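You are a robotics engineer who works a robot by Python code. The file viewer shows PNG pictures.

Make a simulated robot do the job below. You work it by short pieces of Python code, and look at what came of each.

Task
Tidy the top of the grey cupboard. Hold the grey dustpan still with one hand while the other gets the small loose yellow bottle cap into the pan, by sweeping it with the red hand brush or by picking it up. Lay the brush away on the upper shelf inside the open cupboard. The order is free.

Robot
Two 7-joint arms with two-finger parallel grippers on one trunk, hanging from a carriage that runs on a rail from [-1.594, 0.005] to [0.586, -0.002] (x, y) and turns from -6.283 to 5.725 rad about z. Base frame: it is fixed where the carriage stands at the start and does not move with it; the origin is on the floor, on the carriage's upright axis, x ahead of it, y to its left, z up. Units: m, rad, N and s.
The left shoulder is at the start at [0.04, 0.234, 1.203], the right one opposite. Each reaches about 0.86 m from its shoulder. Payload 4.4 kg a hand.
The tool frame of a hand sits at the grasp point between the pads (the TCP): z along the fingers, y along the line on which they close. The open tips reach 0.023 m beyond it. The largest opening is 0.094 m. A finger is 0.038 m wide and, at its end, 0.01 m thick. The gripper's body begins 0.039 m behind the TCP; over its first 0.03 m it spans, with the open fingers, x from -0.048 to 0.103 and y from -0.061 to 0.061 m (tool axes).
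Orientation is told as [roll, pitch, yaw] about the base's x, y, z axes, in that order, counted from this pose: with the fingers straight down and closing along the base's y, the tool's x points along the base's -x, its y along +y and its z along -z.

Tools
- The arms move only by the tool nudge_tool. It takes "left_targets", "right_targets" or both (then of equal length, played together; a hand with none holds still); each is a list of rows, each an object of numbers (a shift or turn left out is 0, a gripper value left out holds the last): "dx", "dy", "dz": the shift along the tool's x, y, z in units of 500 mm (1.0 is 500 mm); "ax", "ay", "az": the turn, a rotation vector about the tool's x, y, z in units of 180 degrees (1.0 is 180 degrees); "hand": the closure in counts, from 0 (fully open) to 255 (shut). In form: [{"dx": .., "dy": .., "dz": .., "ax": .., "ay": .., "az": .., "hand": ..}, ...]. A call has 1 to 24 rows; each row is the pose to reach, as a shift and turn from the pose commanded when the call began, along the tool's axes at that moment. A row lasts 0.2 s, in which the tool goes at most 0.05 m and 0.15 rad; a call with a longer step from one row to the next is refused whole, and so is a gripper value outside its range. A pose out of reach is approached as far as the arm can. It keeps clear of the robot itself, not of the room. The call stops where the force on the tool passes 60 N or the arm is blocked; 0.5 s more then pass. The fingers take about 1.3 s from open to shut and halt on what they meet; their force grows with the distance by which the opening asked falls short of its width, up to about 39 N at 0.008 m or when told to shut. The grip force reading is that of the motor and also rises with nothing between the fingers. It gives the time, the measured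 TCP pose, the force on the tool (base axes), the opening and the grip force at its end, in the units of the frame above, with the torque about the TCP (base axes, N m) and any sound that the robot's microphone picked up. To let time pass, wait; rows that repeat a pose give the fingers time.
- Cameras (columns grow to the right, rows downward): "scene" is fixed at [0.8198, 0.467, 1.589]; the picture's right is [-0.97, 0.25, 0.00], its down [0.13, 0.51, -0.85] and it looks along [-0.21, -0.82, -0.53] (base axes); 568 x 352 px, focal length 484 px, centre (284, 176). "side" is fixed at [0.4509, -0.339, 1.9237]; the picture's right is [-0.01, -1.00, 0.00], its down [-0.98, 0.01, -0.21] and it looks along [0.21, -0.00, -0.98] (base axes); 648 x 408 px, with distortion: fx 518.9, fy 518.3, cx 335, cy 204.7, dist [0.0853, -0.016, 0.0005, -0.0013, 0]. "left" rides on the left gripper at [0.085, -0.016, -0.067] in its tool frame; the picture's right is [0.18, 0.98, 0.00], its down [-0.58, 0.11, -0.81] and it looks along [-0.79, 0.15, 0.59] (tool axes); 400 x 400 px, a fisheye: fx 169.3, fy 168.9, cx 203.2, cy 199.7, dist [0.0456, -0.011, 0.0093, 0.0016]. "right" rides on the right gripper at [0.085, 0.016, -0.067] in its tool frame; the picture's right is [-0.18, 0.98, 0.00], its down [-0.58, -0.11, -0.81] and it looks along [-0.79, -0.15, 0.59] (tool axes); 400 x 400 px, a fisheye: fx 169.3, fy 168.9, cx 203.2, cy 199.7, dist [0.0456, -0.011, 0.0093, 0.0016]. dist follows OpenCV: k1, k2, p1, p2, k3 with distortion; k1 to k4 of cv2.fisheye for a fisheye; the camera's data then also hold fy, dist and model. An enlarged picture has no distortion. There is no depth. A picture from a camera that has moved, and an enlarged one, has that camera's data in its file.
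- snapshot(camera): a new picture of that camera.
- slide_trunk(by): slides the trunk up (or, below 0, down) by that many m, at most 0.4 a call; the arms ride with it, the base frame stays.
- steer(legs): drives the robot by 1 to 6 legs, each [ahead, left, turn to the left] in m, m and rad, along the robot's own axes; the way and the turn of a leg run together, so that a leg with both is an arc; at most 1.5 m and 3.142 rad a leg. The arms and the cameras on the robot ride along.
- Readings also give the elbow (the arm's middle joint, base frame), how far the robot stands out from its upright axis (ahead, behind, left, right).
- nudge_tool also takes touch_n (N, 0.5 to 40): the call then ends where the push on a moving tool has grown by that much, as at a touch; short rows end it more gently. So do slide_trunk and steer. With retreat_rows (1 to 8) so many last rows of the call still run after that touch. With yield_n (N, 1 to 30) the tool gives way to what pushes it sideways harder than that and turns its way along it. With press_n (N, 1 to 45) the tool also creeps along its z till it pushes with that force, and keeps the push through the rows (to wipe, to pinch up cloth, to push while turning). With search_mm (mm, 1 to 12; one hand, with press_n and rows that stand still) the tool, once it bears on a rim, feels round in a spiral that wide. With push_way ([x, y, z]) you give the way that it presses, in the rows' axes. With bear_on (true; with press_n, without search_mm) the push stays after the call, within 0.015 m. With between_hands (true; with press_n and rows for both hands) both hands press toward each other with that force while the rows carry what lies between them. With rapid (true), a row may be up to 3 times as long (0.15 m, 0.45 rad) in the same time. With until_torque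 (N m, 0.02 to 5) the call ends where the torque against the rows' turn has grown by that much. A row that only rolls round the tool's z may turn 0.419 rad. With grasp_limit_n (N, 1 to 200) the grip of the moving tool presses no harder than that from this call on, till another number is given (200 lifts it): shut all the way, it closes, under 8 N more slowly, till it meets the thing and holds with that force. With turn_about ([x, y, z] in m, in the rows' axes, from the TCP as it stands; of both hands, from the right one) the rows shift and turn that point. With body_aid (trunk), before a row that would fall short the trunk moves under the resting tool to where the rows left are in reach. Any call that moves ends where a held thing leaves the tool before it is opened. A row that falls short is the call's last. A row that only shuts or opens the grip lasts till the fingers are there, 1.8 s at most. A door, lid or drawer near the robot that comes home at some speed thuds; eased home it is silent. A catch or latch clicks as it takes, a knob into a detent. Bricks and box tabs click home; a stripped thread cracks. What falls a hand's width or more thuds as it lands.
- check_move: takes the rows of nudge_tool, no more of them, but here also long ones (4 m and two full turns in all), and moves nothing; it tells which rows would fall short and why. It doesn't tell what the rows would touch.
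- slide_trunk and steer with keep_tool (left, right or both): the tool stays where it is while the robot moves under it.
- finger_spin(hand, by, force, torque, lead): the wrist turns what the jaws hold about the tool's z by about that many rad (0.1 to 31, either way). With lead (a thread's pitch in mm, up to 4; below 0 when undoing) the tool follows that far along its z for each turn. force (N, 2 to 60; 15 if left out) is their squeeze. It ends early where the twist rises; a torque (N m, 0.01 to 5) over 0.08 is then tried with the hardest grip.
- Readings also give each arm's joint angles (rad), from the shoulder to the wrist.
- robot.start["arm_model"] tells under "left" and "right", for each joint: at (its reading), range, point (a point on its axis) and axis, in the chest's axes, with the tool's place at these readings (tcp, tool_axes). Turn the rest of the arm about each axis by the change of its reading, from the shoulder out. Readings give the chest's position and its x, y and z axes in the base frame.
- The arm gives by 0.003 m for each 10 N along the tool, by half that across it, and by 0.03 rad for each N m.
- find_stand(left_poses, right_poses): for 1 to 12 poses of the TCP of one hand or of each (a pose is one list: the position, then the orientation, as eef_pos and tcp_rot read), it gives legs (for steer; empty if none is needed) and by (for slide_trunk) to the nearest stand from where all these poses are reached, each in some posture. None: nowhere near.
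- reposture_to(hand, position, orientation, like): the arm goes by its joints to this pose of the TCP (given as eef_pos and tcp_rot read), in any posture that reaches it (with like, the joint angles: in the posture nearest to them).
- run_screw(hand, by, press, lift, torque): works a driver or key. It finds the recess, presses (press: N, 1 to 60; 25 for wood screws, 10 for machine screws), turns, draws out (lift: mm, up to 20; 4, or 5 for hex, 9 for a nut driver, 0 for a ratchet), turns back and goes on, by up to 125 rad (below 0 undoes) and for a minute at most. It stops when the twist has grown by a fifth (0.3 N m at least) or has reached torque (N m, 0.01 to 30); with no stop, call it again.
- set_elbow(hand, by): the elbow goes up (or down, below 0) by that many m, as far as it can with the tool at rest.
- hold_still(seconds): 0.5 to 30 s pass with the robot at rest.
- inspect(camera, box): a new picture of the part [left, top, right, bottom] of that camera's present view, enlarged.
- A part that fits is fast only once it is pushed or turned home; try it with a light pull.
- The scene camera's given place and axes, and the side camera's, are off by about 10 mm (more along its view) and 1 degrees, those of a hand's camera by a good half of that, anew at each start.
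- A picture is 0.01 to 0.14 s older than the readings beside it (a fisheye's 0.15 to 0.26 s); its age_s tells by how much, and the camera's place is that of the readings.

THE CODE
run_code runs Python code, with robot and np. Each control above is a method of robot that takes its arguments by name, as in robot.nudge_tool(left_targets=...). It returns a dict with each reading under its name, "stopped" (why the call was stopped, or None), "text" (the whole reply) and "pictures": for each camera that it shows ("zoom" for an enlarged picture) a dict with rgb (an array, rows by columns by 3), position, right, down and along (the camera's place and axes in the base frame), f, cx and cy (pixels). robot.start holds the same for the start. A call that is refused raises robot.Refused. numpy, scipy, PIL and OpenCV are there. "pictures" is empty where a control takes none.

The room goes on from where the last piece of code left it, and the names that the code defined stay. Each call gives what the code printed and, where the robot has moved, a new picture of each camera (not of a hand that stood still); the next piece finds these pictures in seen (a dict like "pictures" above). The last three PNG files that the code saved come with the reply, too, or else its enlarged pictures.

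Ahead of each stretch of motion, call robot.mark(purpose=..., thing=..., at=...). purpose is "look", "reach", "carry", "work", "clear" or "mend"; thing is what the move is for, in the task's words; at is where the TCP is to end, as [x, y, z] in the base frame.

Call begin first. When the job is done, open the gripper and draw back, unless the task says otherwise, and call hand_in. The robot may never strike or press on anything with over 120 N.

Request:
begin()

```text
The code runs in /workdir/runs/start0.
time: 0.0
left_eef_pos: [0.6206, 0.0137, 1.2843]
left_tcp_rot: [0.001, -0.001, -0.001]
left_force: [0.0, 0.3, -1.1]
left_torque: [0.01, -0.01, -0.03]
left_gripper_width: 0.0942
left_gripper_force: 0.0
left_joint angles: [1.831, 0.017, -1.213, 0.815, 1.517, -2.011, 0.834]
left_elbow: [0.4006, 0.2083, 1.311]
right_eef_pos: [0.358, -0.473, 1.2122]
right_tcp_rot: [-0.001, 0.0, 0.0]
right_force: [-0.2, 0.2, 0.7]
right_torque: [0.01, 0.0, 0.0]
right_gripper_width: 0.0941
right_gripper_force: 0.0
right_joint angles: [0.148, 1.953, 0.072, 1.998, 2.009, -1.611, 0.422]
right_elbow: [0.0492, -0.5803, 1.3475]
trunk travel left (down, up): [-0.34, 0.43]
robot x, y, heading: [0.0048, 0.001, 0.002]
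stands out: [0.677, 0.094, 0.301, 0.661]
chest position: [0.0003, -0.0001, 1.203]
chest axes: [[1.0, 0.0, 0.0], [0.0, 1.0, 0.0], [0.0, 0.0, 1.0]]
at 0 s; pictures: scene, right, left, side
```

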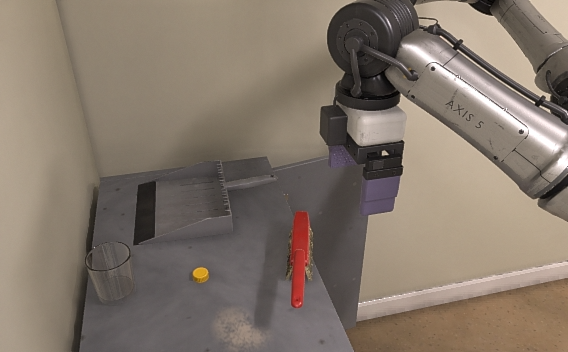

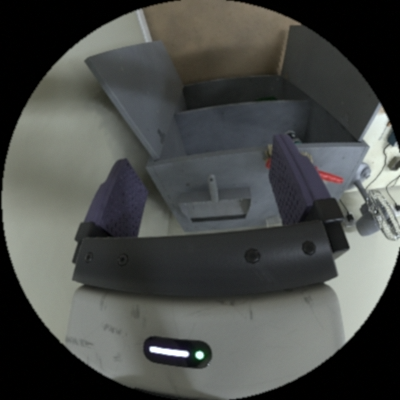

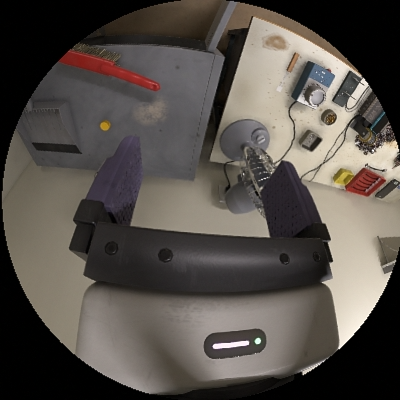

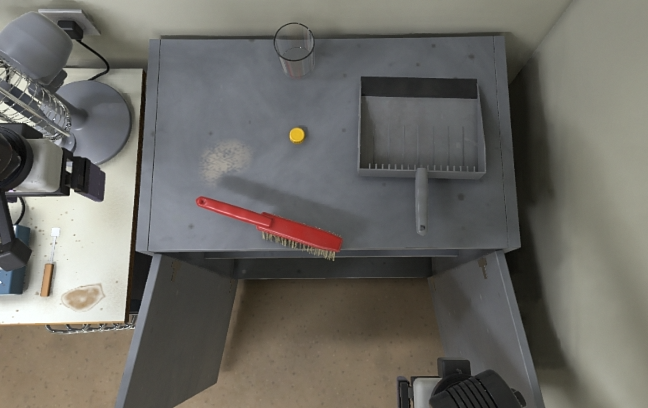

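```python
import json
print({k:(v if k not in ('pictures',) else None) for k,v in robot.start.items()})
for k,p in robot.start['pictures'].items():
    print(k,{a:(b if a!='rgb' else b.shape) for a,b in p.items()})
from PIL import Image
r=robot.inspect(camera='side',box=[120,0,540,290]); z=r['pictures']['zoom']; print({a:(b if a!='rgb' else b.shape) for a,b in z.items()})
Image.fromarray(z['rgb']).save('a.png')
r=robot.inspect(camera='scene',box=[60,130,400,352]); z=r['pictures']['zoom']; print({a:(b if a!='rgb' else b.shape) for a,b in z.items()})
Image.fromarray(z['rgb']).save('b.png')
r=robot.inspect(camera='right',box=[120,20,390,240]); z=r['pictures']['zoom']; print({a:(b if a!='rgb' else b.shape) for a,b in z.items()})
Image.fromarray(z['rgb']).save('c.png')
```

```text
{'stopped': None, 'text': 'time: 0.0\nleft_eef_pos: [0.6206, 0.0137, 1.2843]\nleft_tcp_rot: [0.001, -0.001, -0.001]\nleft_force: [0.0, 0.3, -1.1]\nleft_torque: [0.01, -0.01, -0.03]\nleft_gripper_width: 0.0942\nleft_gripper_force: 0.0\nleft_joint angles: [1.831, 0.017, -1.213, 0.815, 1.517, -2.011, 0.834]\nleft_elbow: [0.4006, 0.2083, 1.311]\nright_eef_pos: [0.358, -0.473, 1.2122]\nright_tcp_rot: [-0.001, 0.0, 0.0]\nright_force: [-0.2, 0.2, 0.7]\nright_torque: [0.01, 0.0, 0.0]\nright_gripper_width: 0.0941\nright_gripper_force: 0.0\nright_joint angles: [0.148, 1.953, 0.072, 1.998, 2.009, -1.611, 0.422]\nright_elbow: [0.0492, -0.5803, 1.3475]\ntrunk travel left (down, up): [-0.34, 0.43]\nrobot x, y, heading: [0.0048, 0.001, 0.002]\nstands out: [0.677, 0.094, 0.301, 0.661]\nchest position: [0.0003, -0.0001, 1.203]\nchest axes: [[1.0, 0.0, 0.0], [0.0, 1.0, 0.0], [0.0, 0.0, 1.0]]', 'time': 0.0, 'left_eef_pos': [0.6206, 0.0137, 1.2843], 'left_tcp_rot': [0.001, -0.001, -0.001], 'left_force': [0.0, 0.3, -1.1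], 'left_torque': [0.01, -0.01, -0.03], 'left_gripper_width': 0.0942, 'left_gripper_force': 0.0, 'left_joint angles': [1.831, 0.017, -1.213, 0.815, 1.517, -2.011, 0.834], 'left_elbow': [0.4006, 0.2083, 1.311], 'right_eef_pos': [0.358, -0.473, 1.2122], 'right_tcp_rot': [-0.001, 0.0, 0.0], 'right_force': [-0.2, 0.2, 0.7], 'right_torque': [0.01, 0.0, 0.0], 'right_gripper_width': 0.0941, 'right_gripper_force': 0.0, 'right_joint angles': [0.148, 1.953, 0.072, 1.998, 2.009, -1.611, 0.422], 'right_elbow': [0.0492, -0.5803, 1.3475], 'trunk travel left (down, up)': [-0.34, 0.43], 'robot x, y, heading': [0.0048, 0.001, 0.002], 'stands out': [0.677, 0.094, 0.301, 0.661], 'chest position': [0.0003, -0.0001, 1.203], 'chest axes': [[1.0, 0.0, 0.0], [0.0, 1.0, 0.0], [0.0, 0.0, 1.0]], 'pictures': None, 'arm_model': {'left': {'at': [1.83015, 0.01693, -1.213, 0.81489, 1.51739, -2.0101, 0.83444], 'range': [[-1.15192, 2.96706], [-0.40143, 2.56563], [-2.56563, 2.56563], [0.03491, 2.51327], [-2.86234, 2.86234], [-2.00713, 2.00713], [-3.00197, 3.00197]], 'point': [[0.04, 0.1614, 0.0], [0.04, 0.2343, 0.0], [0.1486, 0.2363, 0.0288], [0.3996, 0.2114, 0.1067], [0.4866, 0.1621, 0.1495], [0.6213, 0.0138, 0.2436], [0.6213, 0.0138, 0.1886]], 'axis': [[0.0, -1.0, 0.0], [-0.2564, 0.0, 0.9666], [-0.9664, -0.0169, -0.2564], [0.2459, -0.3501, -0.9039], [-0.6087, 0.6699, -0.4251], [-0.7401, -0.6725, 0.0001], [0.0002, 0.0, 1.0]], 'slides': [False, False, False, False, False, False, False], 'tcp': [0.6213, 0.0138, 0.0816], 'tool_axes': [[-1.0, -0.0013, 0.0002], [-0.0013, 1.0, 0.0], [-0.0002, 0.0, -1.0]]}, 'right': {'at': [0.14748, 1.9539, 0.07208, 1.9991, 2.00957, -1.61094, 0.42254], 'range': [[-1.15192, 2.96706], [-0.40143, 2.56563], [-2.56563, 2.56563], [0.03491, 2.51327], [-2.86234, 2.86234], [-2.00713, 2.00713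], [-3.00197, 3.00197]], 'point': [[0.04, -0.1614, 0.0], [0.04, -0.2344, 0.0], [0.0338, -0.3386, 0.0416], [0.05, -0.5809, 0.1451], [0.156, -0.5642, 0.1626], [0.3577, -0.4736, 0.1714], [0.3577, -0.4736, 0.1164]], 'axis': [[0.0, -1.0, 0.0], [-0.9891, 0.0, -0.147], [-0.0549, -0.9275, 0.3697], [-0.2072, 0.3728, 0.9045], [0.9114, 0.4097, 0.04], [0.41, -0.9121, 0.0001], [-0.0001, -0.0001, -1.0]], 'slides': [False, False, False, False, False, False, False], 'tcp': [0.3577, -0.4736, 0.0094], 'tool_axes': [[-1.0, 0.0001, 0.0001], [0.0001, 1.0, -0.0001], [-0.0001, -0.0001, -1.0]]}}}
scene {'position': array([0.8198, 0.467 , 1.589 ]), 'right': array([-0.9689,  0.2474,  0.    ]), 'down': array([ 0.1302,  0.51  , -0.8502]), 'along': array([-0.2103, -0.8238, -0.5264]), 'f': 483.6, 'cx': 284.0, 'cy': 176.0, 'age_s': 0.045, 'rgb': (352, 568, 3)}
right {'position': array([ 0.2724, -0.4571,  1.2799]), 'right': array([ 1.838e-01,  9.830e-01, -2.000e-04]), 'down': array([ 0.5838, -0.109 ,  0.8045]), 'along': array([ 0.7908, -0.1479, -0.5939]), 'f': 169.3, 'cx': 203.2, 'cy': 199.7, 'fy': 168.9, 'dist': array([ 0.0456, -0.011 ,  0.0093,  0.0016]), 'model': 'fisheye', 'age_s': 0.202, 'rgb': (400, 400, 3)}
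left {'position': array([ 0.5357, -0.0019,  1.3513]), 'right': array([-0.1863,  0.9825,  0.0011]), 'down': array([0.5818, 0.1095, 0.8059]), 'along': array([ 0.7917,  0.1508, -0.5921]), 'f': 169.3, 'cx': 203.2, 'cy': 199.7, 'fy': 168.9, 'dist': array([ 0.0456, -0.011 ,  0.0093,  0.0016]), 'model': 'fisheye', 'age_s': 0.248, 'rgb': (400, 400, 3)}
side {'position': array([ 0.4509, -0.339 ,  1.9237]), 'right': array([-0.0107, -0.9999,  0.    ]), 'down': array([-0.9766,  0.0104, -0.215 ]), 'along': array([ 0.215 , -0.0023, -0.9766]), 'f': 518.9, 'cx': 335.0, 'cy': 204.7, 'fy': 518.3, 'dist': array([ 0.0853, -0.016 ,  0.0005, -0.0013,  0.    ]), 'model': 'radial', 'age_s': 0.045, 'rgb': (408, 648, 3)}
{'position': array([ 0.4509, -0.339 ,  1.9237]), 'right': array([-0.0107, -0.9999,  0.    ]), 'down': array([-0.9766,  0.0104, -0.215 ]), 'along': array([ 0.215 , -0.0023, -0.9766]), 'f': 740.7, 'cx': 330.3, 'cy': 288.9, 'age_s': 0.045, 'rgb': (411, 648, 3)}
{'position': array([0.8198, 0.467 , 1.589 ]), 'right': array([-0.9689,  0.2474,  0.    ]), 'down': array([ 0.1302,  0.51  , -0.8502]), 'along': array([-0.2103, -0.8238, -0.5264]), 'f': 766.7, 'cx': 369.6, 'cy': 72.9, 'age_s': 0.045, 'rgb': (352, 568, 3)}
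{'position': array([ 0.2724, -0.4571,  1.2799]), 'right': array([ 1.838e-01,  9.830e-01, -2.000e-04]), 'down': array([ 0.5838, -0.109 ,  0.8045]), 'along': array([ 0.7908, -0.1479, -0.5939]), 'f': 134.2, 'cx': 112.0, 'cy': 287.6, 'age_s': 0.202, 'rgb': (400, 400, 3)}
at 0 s; pictures: a.png, b.png, c.png
```

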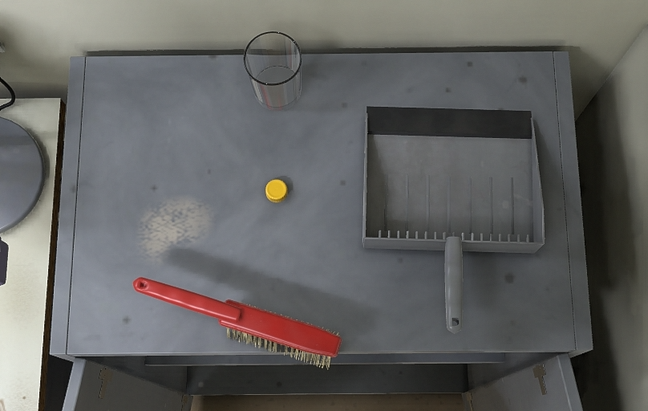

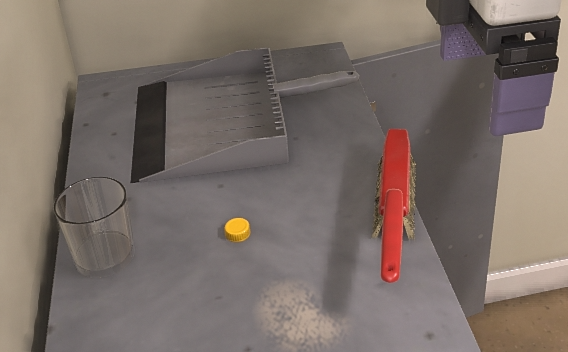

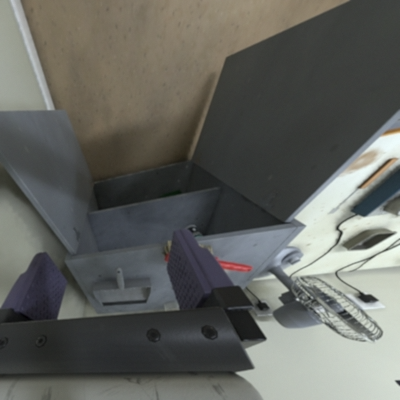

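```python
import cv2
from scipy.spatial.transform import Rotation as Rot
from PIL import ImageDraw
def ray(p,u,v):
    fx=p['f']; fy=p.get('fy',fx)
    K=np.array([[fx,0,p['cx']],[0,fy,p['cy']],[0,0,1.]])
    pt=np.array([[[u,v]]],float)
    if p.get('model')=='fisheye':
        # manual inverse (may exceed 90 deg)
        x=(u-p['cx'])/fx; y=(v-p['cy'])/fy; td=np.hypot(x,y); k=p['dist']; t=td
        for i in range(30):
            f_=t*(1+k[0]*t**2+k[1]*t**4+k[2]*t**6+k[3]*t**8)-td
            t-=f_/(1+3*k[0]*t**2+5*k[1]*t**4+7*k[2]*t**6+9*k[3]*t**8)
        c=np.array([np.sin(t)*x/td,np.sin(t)*y/td,np.cos(t)])
    elif p.get('model')=='radial':
        x,y=cv2.undistortPoints(pt,K,np.array(p['dist']))[0,0]; c=np.array([x,y,1])
    else:
        c=np.array([(u-p['cx'])/fx,(v-p['cy'])/fy,1])
    d=c[0]*np.array(p['right'])+c[1]*np.array(p['down'])+c[2]*np.array(p['along'])
    return np.array(p['position']),d/np.linalg.norm(d)
def proj(p,X):
    X=np.asarray(X,float)-p['position']
    c=np.array([X@p['right'],X@p['down'],X@p['along']])
    fx=p['f']; fy=p.get('fy',fx)
    if p.get('model')=='fisheye':
        r=np.hypot(c[0],c[1]); t=np.arctan2(r,c[2]); k=p['dist']
        td=t*(1+k[0]*t**2+k[1]*t**4+k[2]*t**6+k[3]*t**8)
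        x,y=td*c[0]/r,td*c[1]/r
    else:
        x,y=c[0]/c[2],c[1]/c[2]
        if p.get('model')=='radial':
            k1,k2,p1,p2,k3=p['dist']; r2=x*x+y*y; s=1+k1*r2+k2*r2**2+k3*r2**3
            x,y=x*s+2*p1*x*y+p2*(r2+2*x*x), y*s+p1*(r2+2*y*y)+2*p2*x*y
    return np.array([fx*x+p['cx'],fy*y+p['cy']])
def tri(*rays):
    A=np.zeros((3,3));b=np.zeros(3)
    for o,d in rays:
        M=np.eye(3)-np.outer(d,d);A+=M;b+=M@o
    X=np.linalg.solve(A,b)
    return X.round(4),[round(float(np.linalg.norm(np.cross(X-o,d))),4) for o,d in rays]
def onz(r,z):
    o,d=r; return (o+d*(z-o[2])/d[2]).round(4)
def zoom(cam,box,name=None,scale=1.5):
    z=robot.inspect(camera=cam,box=box)['pictures']['zoom']
    z=dict(z)
    if scale!=1:
        im=cv2.resize(z['rgb'],None,fx=scale,fy=scale,interpolation=cv2.INTER_CUBIC)
        z['rgb']=im; z['f']*=scale; z['cx']=z['cx']*scale; z['cy']=z['cy']*scale
    if name: Image.fromarray(z['rgb']).save(name)
    return z
P0=robot.start['pictures']
zs_br=zoom('side',[185,170,365,283],'a.png')
zc_br=zoom('scene',[220,200,390,315],'b.png')
zl_br=zoom('left',[30,20,190,160],'c.png',2)
for z in (zs_br,zc_br,zl_br): print(z['rgb'].shape,z['f'],z['cx'],z['cy'])
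```

```text
(616, 972, 3) 2822.1000000000004 808.8000000000001 189.45
(528, 852, 3) 2220.1499999999996 329.54999999999995 -110.25
(800, 800, 3) 387.4 830.2 830.2
at 0 s; pictures: a.png, b.png, c.png
```

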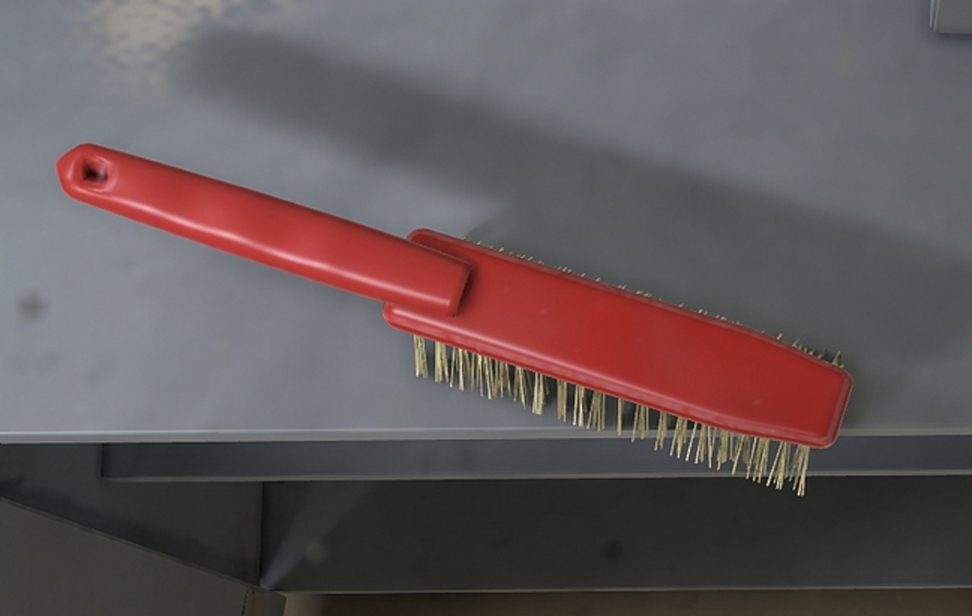

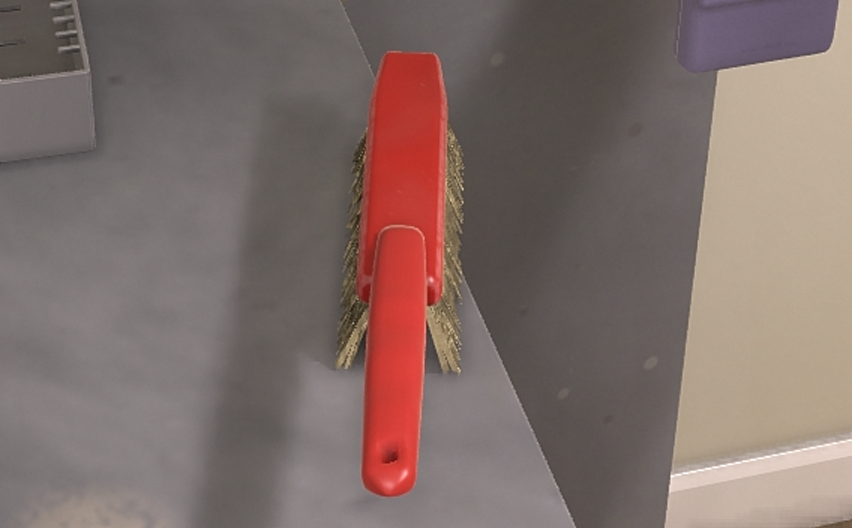

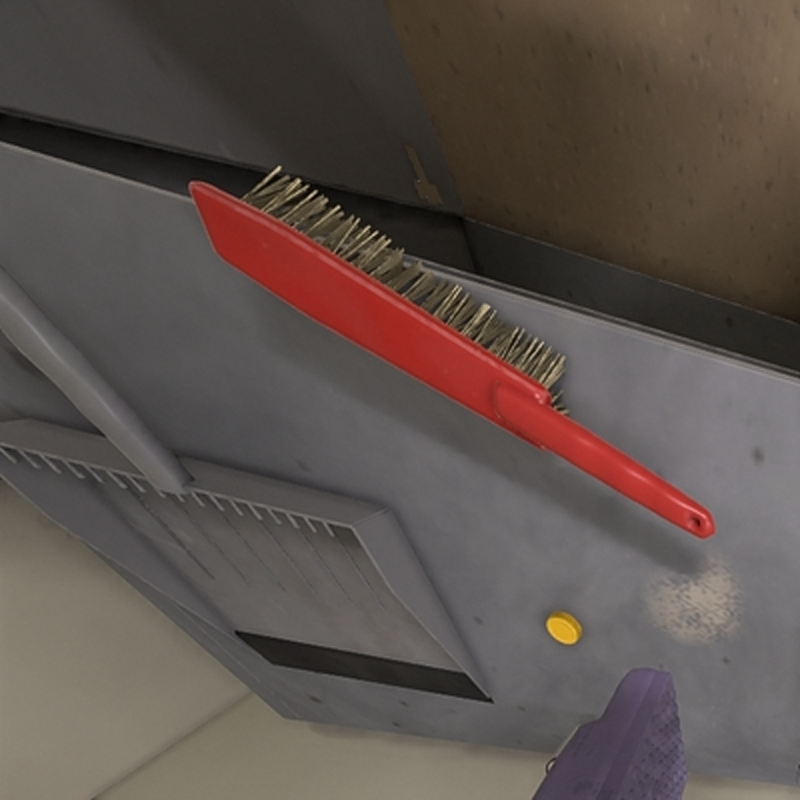

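```python
zs_p=zoom('side',[270,65,550,241],'a.png')
zc_p=zoom('scene',[90,145,320,288],'b.png')
zl_p=zoom('left',[10,70,130,190],'c.png',2)
```

```text
at 0 s; pictures: a.png, b.png, c.png
```

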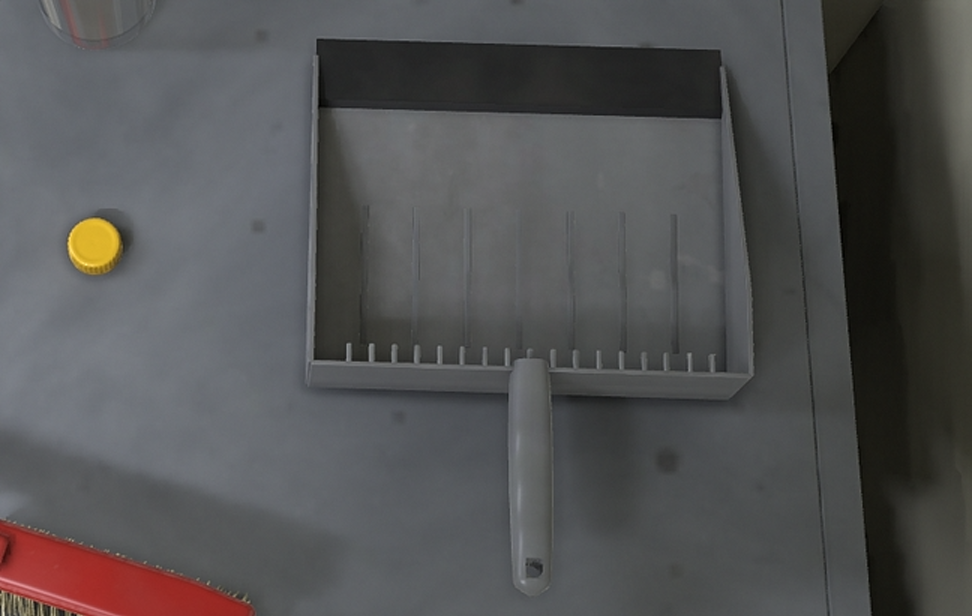

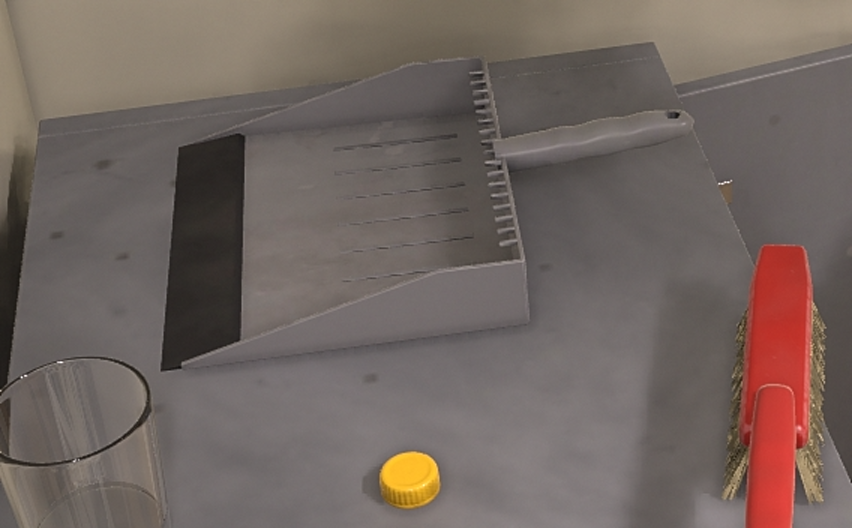

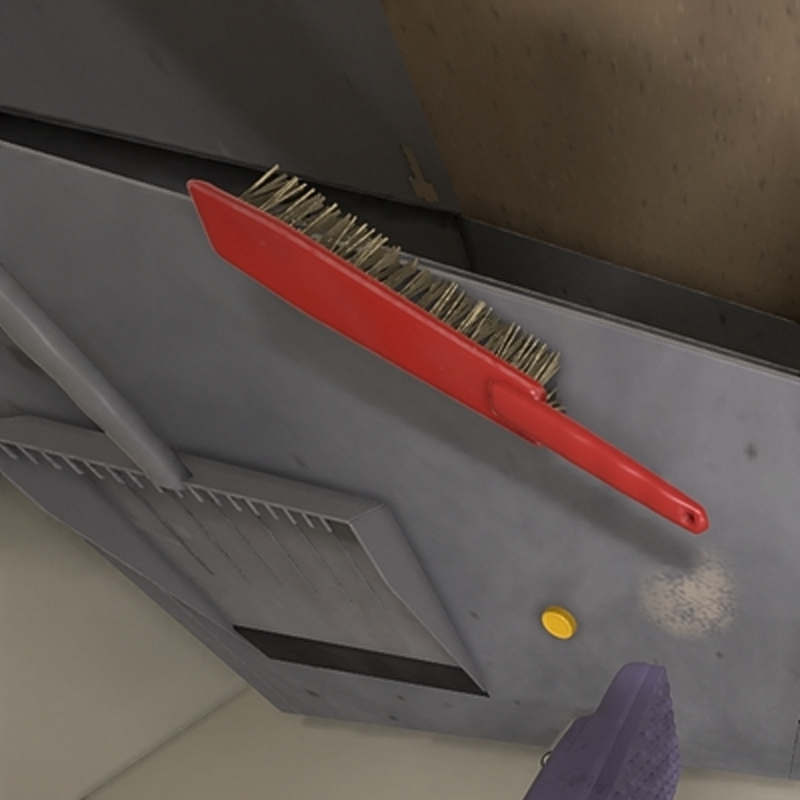

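```python
for k,n in (('right','a.png'),('left','b.png')):
    Image.fromarray(cv2.resize(P0[k]['rgb'],None,fx=3,fy=3,interpolation=cv2.INTER_CUBIC)).save(n)
Image.fromarray(cv2.resize(P0['side']['rgb'],None,fx=2,fy=2,interpolation=cv2.INTER_CUBIC)).save('c.png')
```

```text
at 0 s; pictures: a.png, b.png, c.png
```

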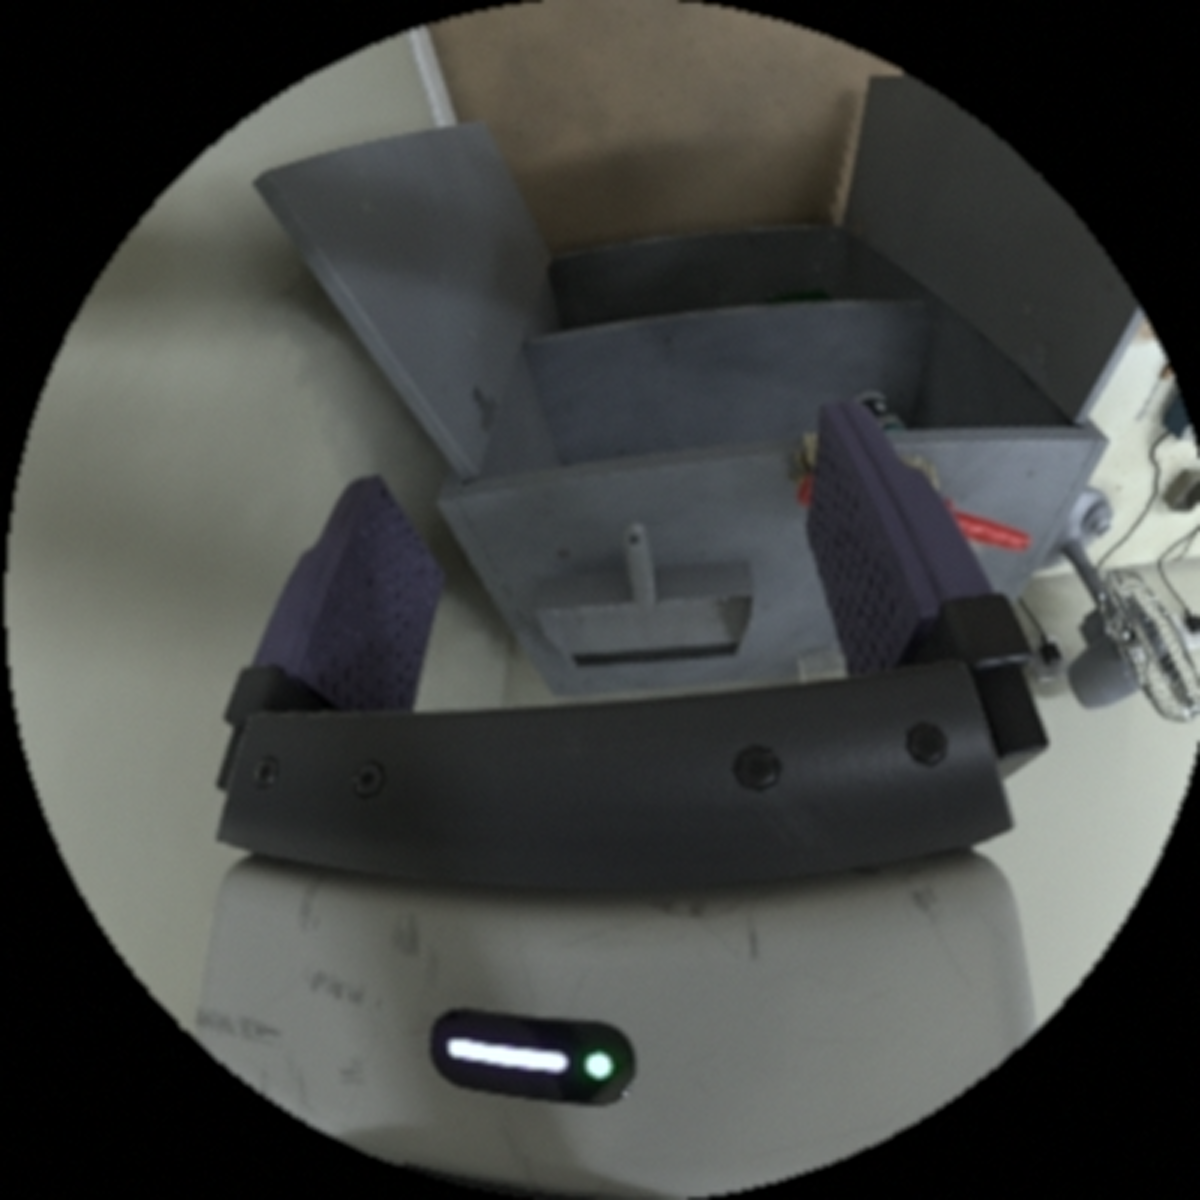

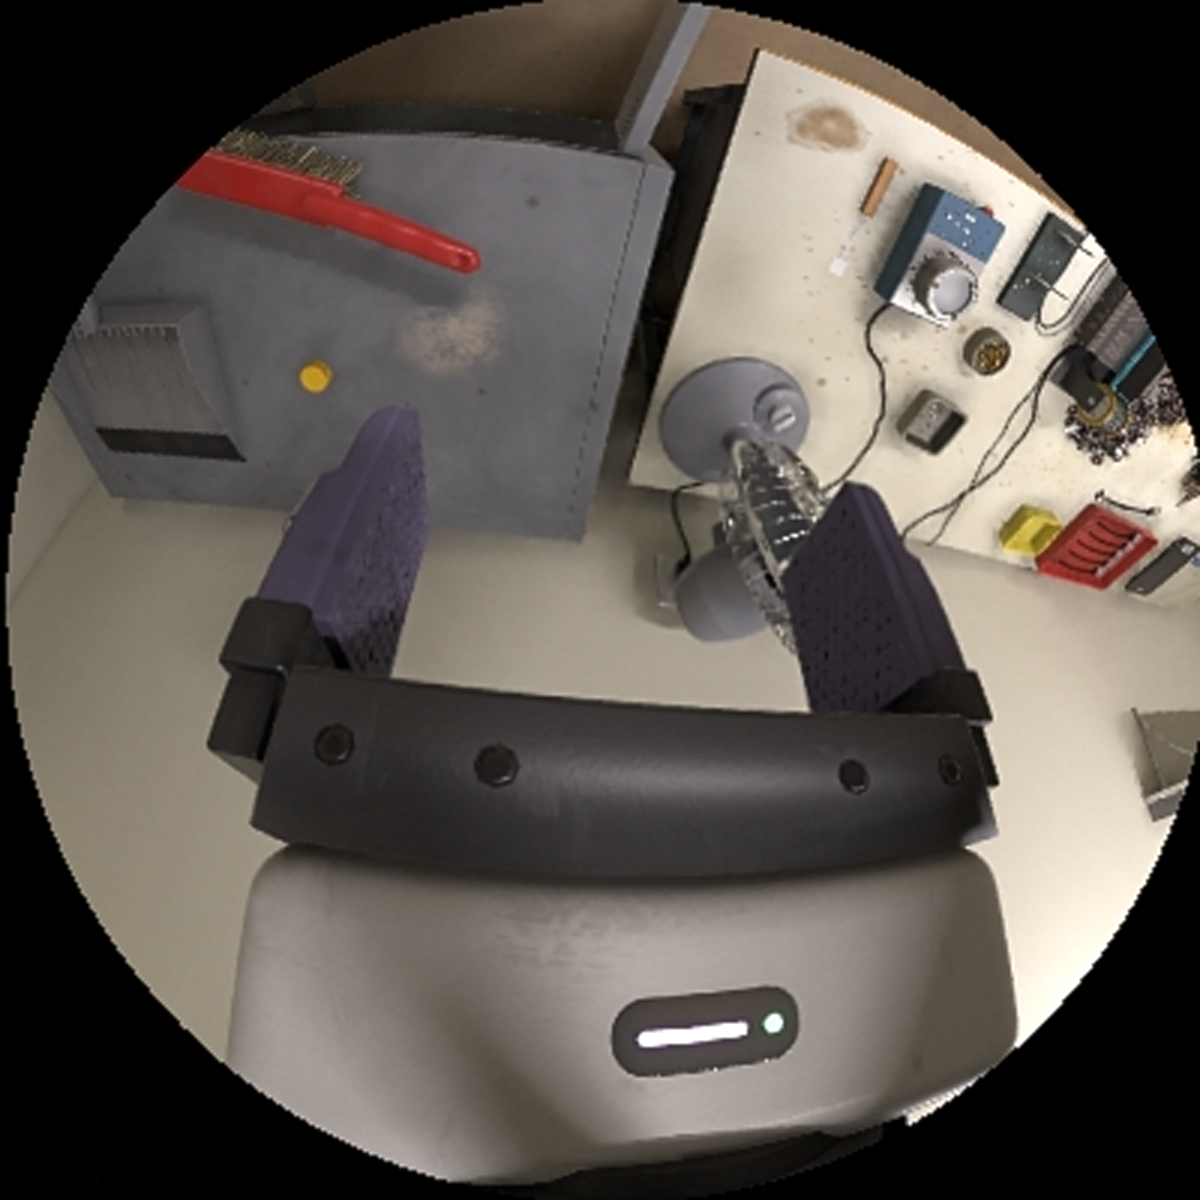

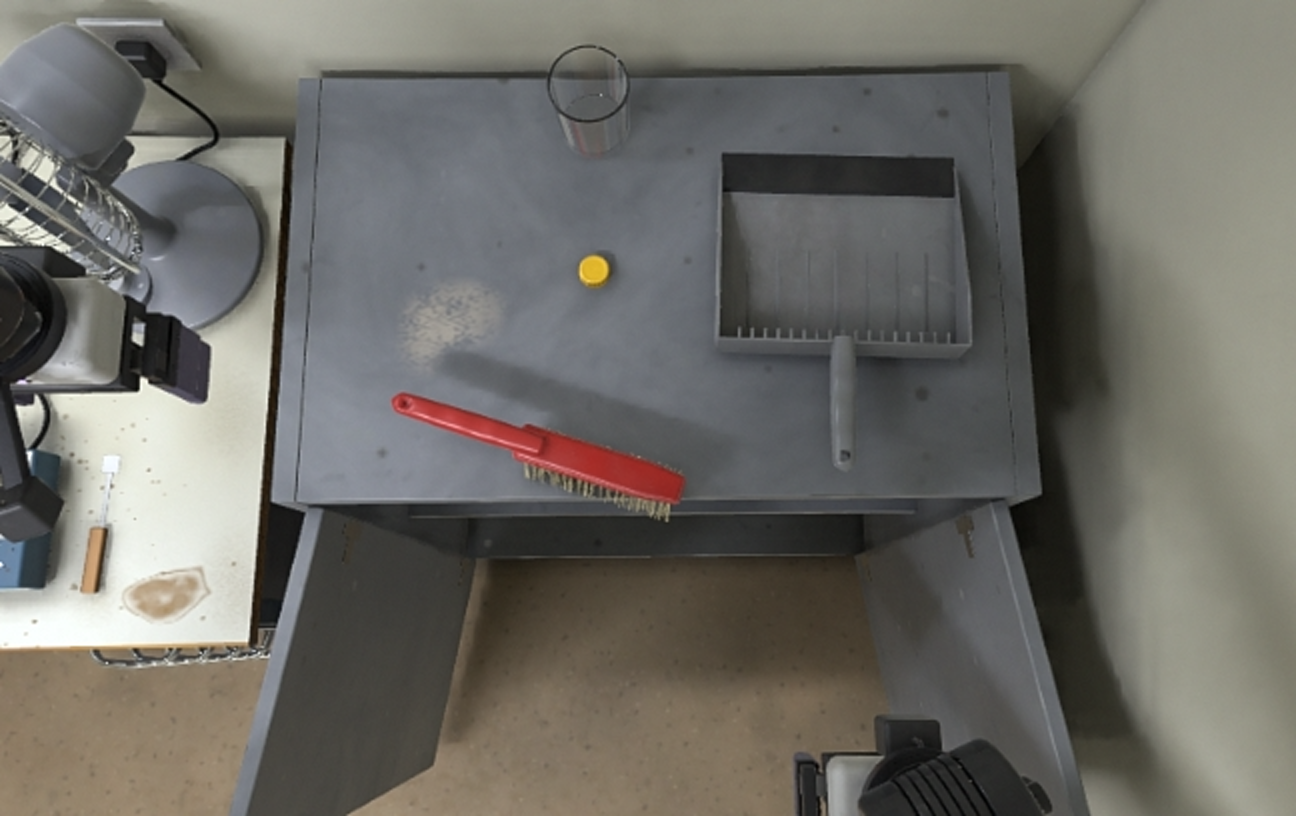

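```python
S=lambda u,v:ray(P0['side'],u/2,v/2)
L=lambda u,v:ray(P0['left'],u/3,v/3)
R=lambda u,v:ray(P0['right'],u/3,v/3)
obs={
'cap_top':dict(side=ray(zs_p,94,241),scene=ray(zc_p,409,469),left=ray(zl_br,563,629)),
'pan_lipL':dict(side=ray(zs_p,317,39),scene=ray(zc_p,161,371),left=ray(zl_br,494,702),right=R(738,653)),
'pan_lipR':dict(side=ray(zs_p,720,51),scene=ray(zc_p,178,148),left=ray(zl_br,271,665),right=R(578,666)),
'pan_backL_top':dict(side=ray(zs_p,309,362),scene=ray(zc_p,524,261),left=ray(zl_br,354,526),right=R(752,596)),
'pan_backL_bot':dict(side=ray(zs_p,307,387),scene=ray(zc_p,528,322),left=ray(zl_br,389,508),right=R(750,563)),
'pan_backR_top':dict(side=ray(zs_p,752,375),scene=ray(zc_p,483,58),right=R(535,611)),
'pan_hole':dict(side=ray(zs_p,534,566),scene=ray(zc_p,673,115),right=R(635,539)),
'br_hole':dict(side=ray(zs_br,93,171),scene=ray(zc_br,390,455),left=ray(zl_br,696,523)),
'br_tipfront':dict(side=ray(zs_br,830,443),scene=ray(zc_br,436,54),left=ray(zl_br,190,186)),
'br_tipback':dict(side=ray(zs_br,851,374),scene=ray(zc_br,386,53)),
'cup_backR':dict(side=S(1008,72),scene=ray(zc_p,39,120),left=ray(zl_br,284,718),right=R(553,694)),
'cup_frontR':dict(side=S(1041,494),scene=ray(zc_p,654,42),right=R(438,503)),
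'cup_frontL':dict(side=S(272,502),left=L(673,169),right=R(1108,438)),
'cup_backL':dict(side=S(300,79),left=L(584,541)),
'shelfL':dict(side=S(409,516),right=R(924,303)),
'shelfR':dict(side=S(915,512),right=R(527,342)),
'botL':dict(side=S(472,557),right=R(843,228)),
'botR':dict(side=S(862,553),right=R(549,261)),
}
for k,o in obs.items(): print(k,tri(*o.values()))
```

```text
cap_top (array([ 0.8085, -0.2619,  0.9201]), [0.0111, 0.007, 0.0112])
pan_lipL (array([ 0.9389, -0.3927,  0.9083]), [0.0124, 0.0067, 0.0096, 0.0057])
pan_lipR (array([ 0.9293, -0.6344,  0.9097]), [0.0111, 0.0073, 0.0091, 0.0065])
pan_backL_top (array([ 0.7252, -0.3839,  0.9557]), [0.0096, 0.0071, 0.0107, 0.0011])
pan_backL_bot (array([ 0.7238, -0.3819,  0.9117]), [0.0103, 0.0059, 0.01, 0.0028])
pan_backR_top (array([ 0.7153, -0.6276,  0.9594]), [0.0082, 0.0054, 0.0065])
pan_hole (array([ 0.6073, -0.4998,  0.9722]), [0.0092, 0.0052, 0.0074])
br_hole (array([ 0.6587, -0.0914,  0.9824]), [0.0099, 0.005, 0.0077])
br_tipfront (array([ 0.5653, -0.3431,  0.966 ]), [0.009, 0.0071, 0.0092])
br_tipback (array([ 0.5897, -0.3525,  0.9731]), [0.0065, 0.0065])
cup_backR (array([ 1.0267, -0.7004,  0.9059]), [0.0111, 0.0089, 0.0104, 0.0054])
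cup_frontR (array([ 0.5771, -0.6956,  0.9143]), [0.009, 0.0057, 0.0086])
cup_frontL (array([0.5796, 0.0532, 0.9022]), [0.0096, 0.0053, 0.0043])
cup_backL (array([1.0638, 0.0626, 0.8596]), [0.0012, 0.0012])
shelfL (array([0.6207, 0.0291, 0.457 ]), [0.0047, 0.0047])
shelfR (array([ 0.624 , -0.6793,  0.4412]), [0.0105, 0.0105])
botL (array([0.5882, 0.0126, 0.0809]), [0.009, 0.009])
botR (array([ 0.5963, -0.6738,  0.0358]), [0.0124, 0.0124])
at 0 s; pictures: none, as the robot has not moved
```

```python
from scipy.optimize import least_squares
def Rc(p): 
    M=np.array([p['right'],p['down'],p['along']]).T
    u,s,vt=np.linalg.svd(M); return u@vt
OBS=[]  # (point, cam, o, Rc, dcam, sigma)
def add(name,cam,p,r,sig=0.002):
    OBS.append((name,cam,np.array(p['position']),Rc(p),Rc(p).T@r[1],sig))
for k,o in obs.items():
    for c,r in o.items(): add(k,c,P0[c],r,{'side':0.0012,'scene':0.0012,'left':0.003,'right':0.005}[c])
CAMS=['side','scene','left','right']
onTop={'pan_lipL':0.001,'pan_lipR':0.001,'pan_backL_bot':0,'cup_backR':0,'cup_frontR':0,'cup_frontL':0,'cup_backL':0}
KNOWN={}
ZT=None
def BA(verbose=True):
    global CE,PT,ztop
    names=sorted({o[0] for o in OBS})
    X0=[]
    for n in names:
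        rs=[(o[2],o[3]@o[4]) for o in OBS if o[0]==n]
        X0.append(KNOWN[n][0] if n in KNOWN else (tri(*rs)[0] if len(rs)>1 else onz(rs[0],0.91)))
    x0=np.r_[np.zeros(24),0.91,np.ravel(X0)]
    def res(x):
        ce=x[:24].reshape(4,6); zt=x[24]; X=dict(zip(names,x[25:].reshape(-1,3))); r=[]
        Rs=[Rot.from_rotvec(e[3:]).as_matrix() for e in ce]
        for i,c in enumerate(CAMS):
            s=1 if i<2 else 0.55
            r+=list(ce[i,:3]/(np.array([.006,.006,.012])*s))+list(ce[i,3:]/(0.011*s))
        for n,c,o,Rm,d,sg in OBS:
            i=CAMS.index(c)
            v=X[n]-(o+Rm@ce[i,:3]); v/=np.linalg.norm(v)
            r+=list((v-Rm@Rs[i]@d)/sg)
        for n,h in onTop.items():
            if n in X: r.append((X[n][2]-zt-h)/0.001)
        for n,(P,sg) in KNOWN.items():
            if n in X: r+=list((X[n]-P)/sg)
        if ZT is not None: r.append((zt-ZT)/0.001)
        return np.array(r)
    s=least_squares(res,x0,loss='soft_l1',f_scale=2)
    CE=dict(zip(CAMS,s.x[:24].reshape(4,6))); ztop=s.x[24]; PT=dict(zip(names,s.x[25:].reshape(-1,3)))
    sd=np.sqrt(np.diag(np.linalg.pinv(s.jac.T@s.jac)))
    if verbose:
        print('cost',s.cost,'ztop',ztop,sd[24])
        for c in CAMS: print(c,CE[c].round(4))
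        for i,n in enumerate(names): print(n,PT[n].round(4),sd[25+3*i:28+3*i].round(4))
def cor(cam,p):
    q=dict(p); Rm=Rc(p); e=CE[cam]
    q['position']=np.array(p['position'])+Rm@e[:3]; M=Rm@Rot.from_rotvec(e[3:]).as_matrix()
    q['right'],q['down'],q['along']=M.T
    return q
BA()
za=zoom('scene',[300,110,470,225],'a.png')
zb=zoom('side',[0,130,140,218],'b.png')
zc=zoom('right',[255,100,325,170],'c.png',2)
```

```text
cost 11.899964237635377 ztop 0.9021442809021962 0.005605315692776352
side [ 0.0013  0.0043  0.0022 -0.0063 -0.0096  0.0005]
scene [-0.0029  0.0035 -0.0003 -0.0093  0.0001  0.0017]
left [-0.0009  0.0018 -0.0023 -0.0063  0.0027 -0.0008]
right [ 0.0008 -0.0008 -0.0011  0.0033 -0.0011 -0.0037]
botL [0.5818 0.0293 0.0479] [0.0084 0.0105 0.0388]
botR [ 0.58   -0.6618  0.0698] [0.0097 0.0119 0.0513]
br_hole [ 0.6588 -0.0869  0.9749] [0.0041 0.003  0.0049]
br_tipback [ 0.5876 -0.3469  0.9586] [0.0042 0.0034 0.0052]
br_tipfront [ 0.5646 -0.3396  0.9589] [0.0041 0.0033 0.0052]
cap_top [ 0.8088 -0.2565  0.9156] [0.0052 0.0033 0.0054]
cup_backL [1.0274 0.0567 0.9019] [0.0071 0.0045 0.0057]
cup_backR [ 1.026  -0.694   0.9021] [0.0077 0.0061 0.0057]
cup_frontL [0.5768 0.0563 0.902 ] [0.0041 0.0037 0.0057]
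cup_frontR [ 0.5765 -0.6934  0.9021] [0.0048 0.0057 0.0057]
pan_backL_bot [ 0.7246 -0.3796  0.9026] [0.0049 0.0036 0.0056]
pan_backL_top [ 0.7251 -0.3792  0.9499] [0.0048 0.0035 0.0051]
pan_backR_top [ 0.7151 -0.6235  0.9484] [0.0053 0.0051 0.0056]
pan_hole [ 0.6073 -0.4962  0.9613] [0.0045 0.004  0.0053]
pan_lipL [ 0.9401 -0.3891  0.9031] [0.0064 0.0039 0.0056]
pan_lipR [ 0.9299 -0.6311  0.9032] [0.0067 0.0054 0.0057]
shelfL [0.6128 0.0418 0.4431] [0.0065 0.0073 0.0203]
shelfR [ 0.6077 -0.6683  0.4683] [0.0073 0.0084 0.0233]
at 0 s; pictures: a.png, b.png, c.png
```

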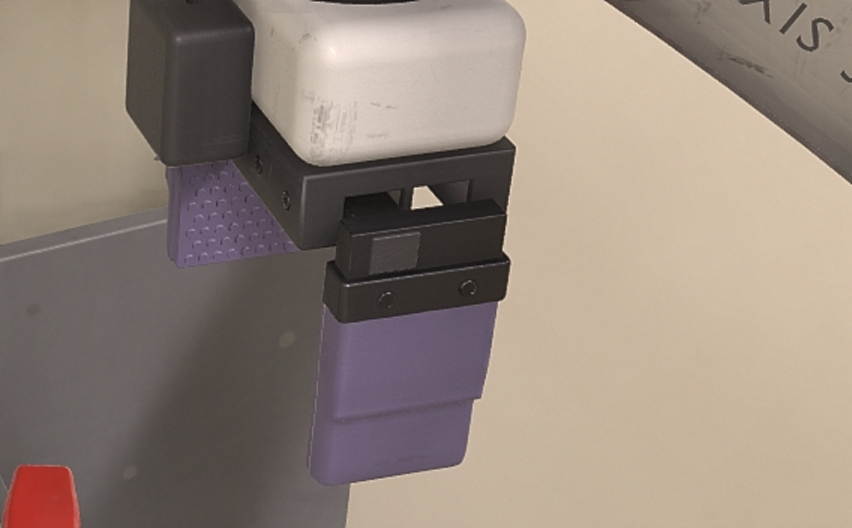

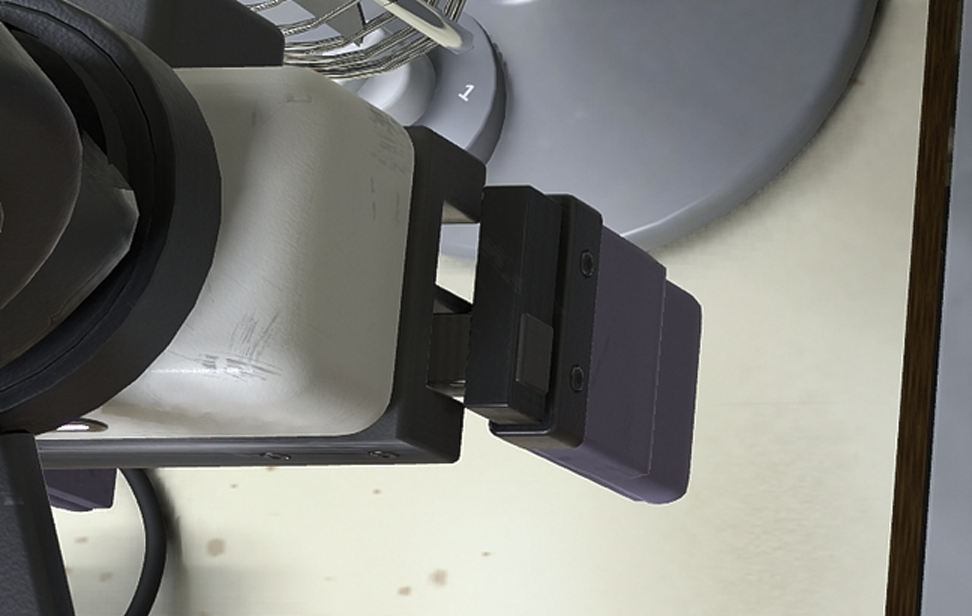

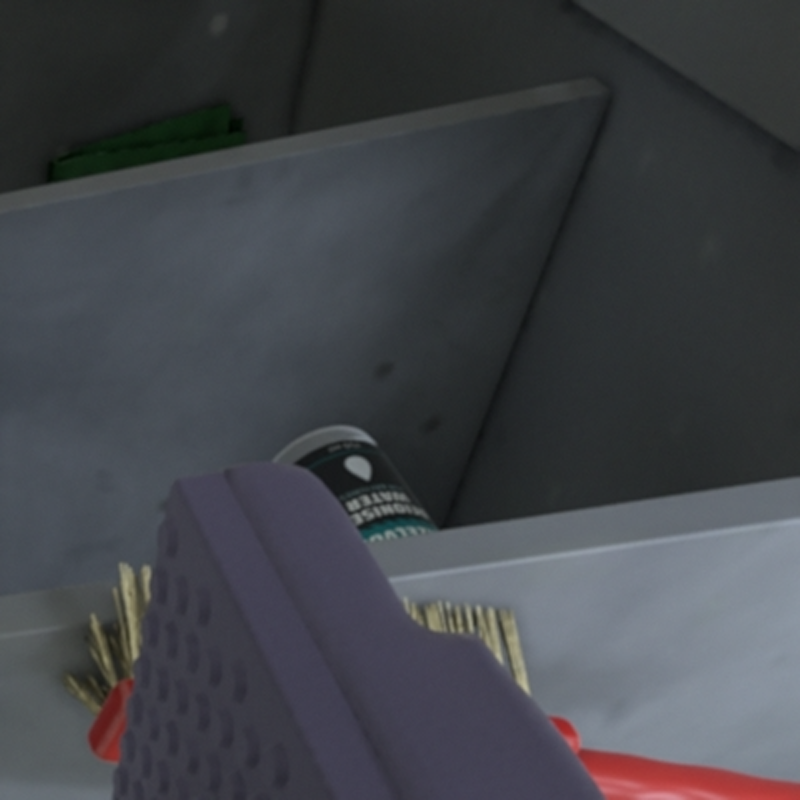

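```python
cS=cor('side',P0['side']);cL=cor('left',P0['left']);cR=cor('right',P0['right']);cC=cor('scene',P0['scene'])
S=lambda u,v:ray(cS,u/2,v/2); L=lambda u,v:ray(cL,u/3,v/3); R=lambda u,v:ray(cR,u/3,v/3)
print('glass rim',tri(S(589,83),ray(cC,108,256)),'base',onz(S(596,124),0.902))
print('R door top end',onz(R(256,183),0.89),'hinge',onz(R(470,478),0.89),onz(S(1000,505),0.89),onz(S(1083,810),0.89),'bot end',onz(R(485,122),0.05))
print('L door top',onz(S(315,510),0.89),onz(S(238,812),0.89),'bot end',tri(S(435,765),R(871,77)))
print('fan base',tri(S(178,245),L(735,420)),'motor',tri(S(65,90),L(722,597)))
print('fan cage',[onz(S(*p),1.05) for p in [(140,260),(110,280),(0,130),(0,245)]])
print('bottle',onz(ray(cor('right',zc),335,428),0.47))
print('wall R',onz(R(445,60),0.0),onz(ray(cC,460,301),0))
def Rtool(r,p,y): return Rot.from_euler('xyz',[r,p,y]).as_matrix()@np.diag([-1,1,-1.])
def rpy(M): return Rot.from_matrix(M@np.diag([-1,1,-1.])).as_euler('xyz')
print(robot.find_stand(left_poses=[[0.809,-0.257,0.928,0,0,-0.9],[0.81,-0.48,0.93,0,0,-1.2],[0.81,-0.48,1.05,0,0,-1.2]],right_poses=[[0.65,-0.498,0.95,0,0,0]]))
print(robot.find_stand(right_poses=[[0.72,-0.35,0.54,0,-0.6,-0.3]]))
print(robot.find_stand(right_poses=[[0.70,-0.30,0.54,0,0,1.3]]))
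print(robot.check_move(right_targets=[{'dx':-0.4,'dz':0.3}]))
```

```text
glass rim (array([ 0.9697, -0.2576,  0.9933]), [0.001, 0.001]) base [ 0.9754 -0.2572  0.902 ]
R door top end [ 0.2357 -0.7152  0.89  ] hinge [ 0.5609 -0.654   0.89  ] [ 0.5674 -0.6568  0.89  ] [ 0.288  -0.7075  0.89  ] bot end [ 0.2366 -0.7142  0.05  ]
L door top [0.5697 0.0186 0.89  ] [0.2932 0.0675 0.89  ] bot end (array([0.2363, 0.0698, 0.0896]), [0.0017, 0.0017])
fan base (array([0.9149, 0.2616, 0.7163]), [0.0006, 0.0006]) motor (array([0.9329, 0.2001, 1.044 ]), [0.0054, 0.0054])
fan cage [array([0.7714, 0.1253, 1.05  ]), array([0.7532, 0.1487, 1.05  ]), array([0.8922, 0.2541, 1.05  ]), array([0.7851, 0.2428, 1.05  ])]
bottle [ 0.7893 -0.0546  0.47  ]
wall R [ 0.0749 -0.7684  0.    ] [-0.287  -0.7844  0.    ]
{'stopped': None, 'text': 'legs: [[0.5279, -0.0016, 0.0], [0.0, 0.0, -1.047]]\nby: 0.0', 'legs': [[0.5279, -0.0016, 0.0], [0.0, 0.0, -1.047]], 'by': 0.0, 'pictures': {}}
{'stopped': None, 'text': 'legs: [[0.0779, -0.0002, 0.0]]\nby: -0.3', 'legs': [[0.0779, -0.0002, 0.0]], 'by': -0.3, 'pictures': {}}
{'stopped': None, 'text': 'legs: [[0.3029, -0.0009, 0.0]]\nby: -0.1', 'legs': [[0.3029, -0.0009, 0.0]], 'by': -0.1, 'pictures': {}}
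{'stopped': None, 'text': 'every row is in reach', 'every row is in reach': '', 'pictures': {}}
at 0 s; pictures: scene, side
```

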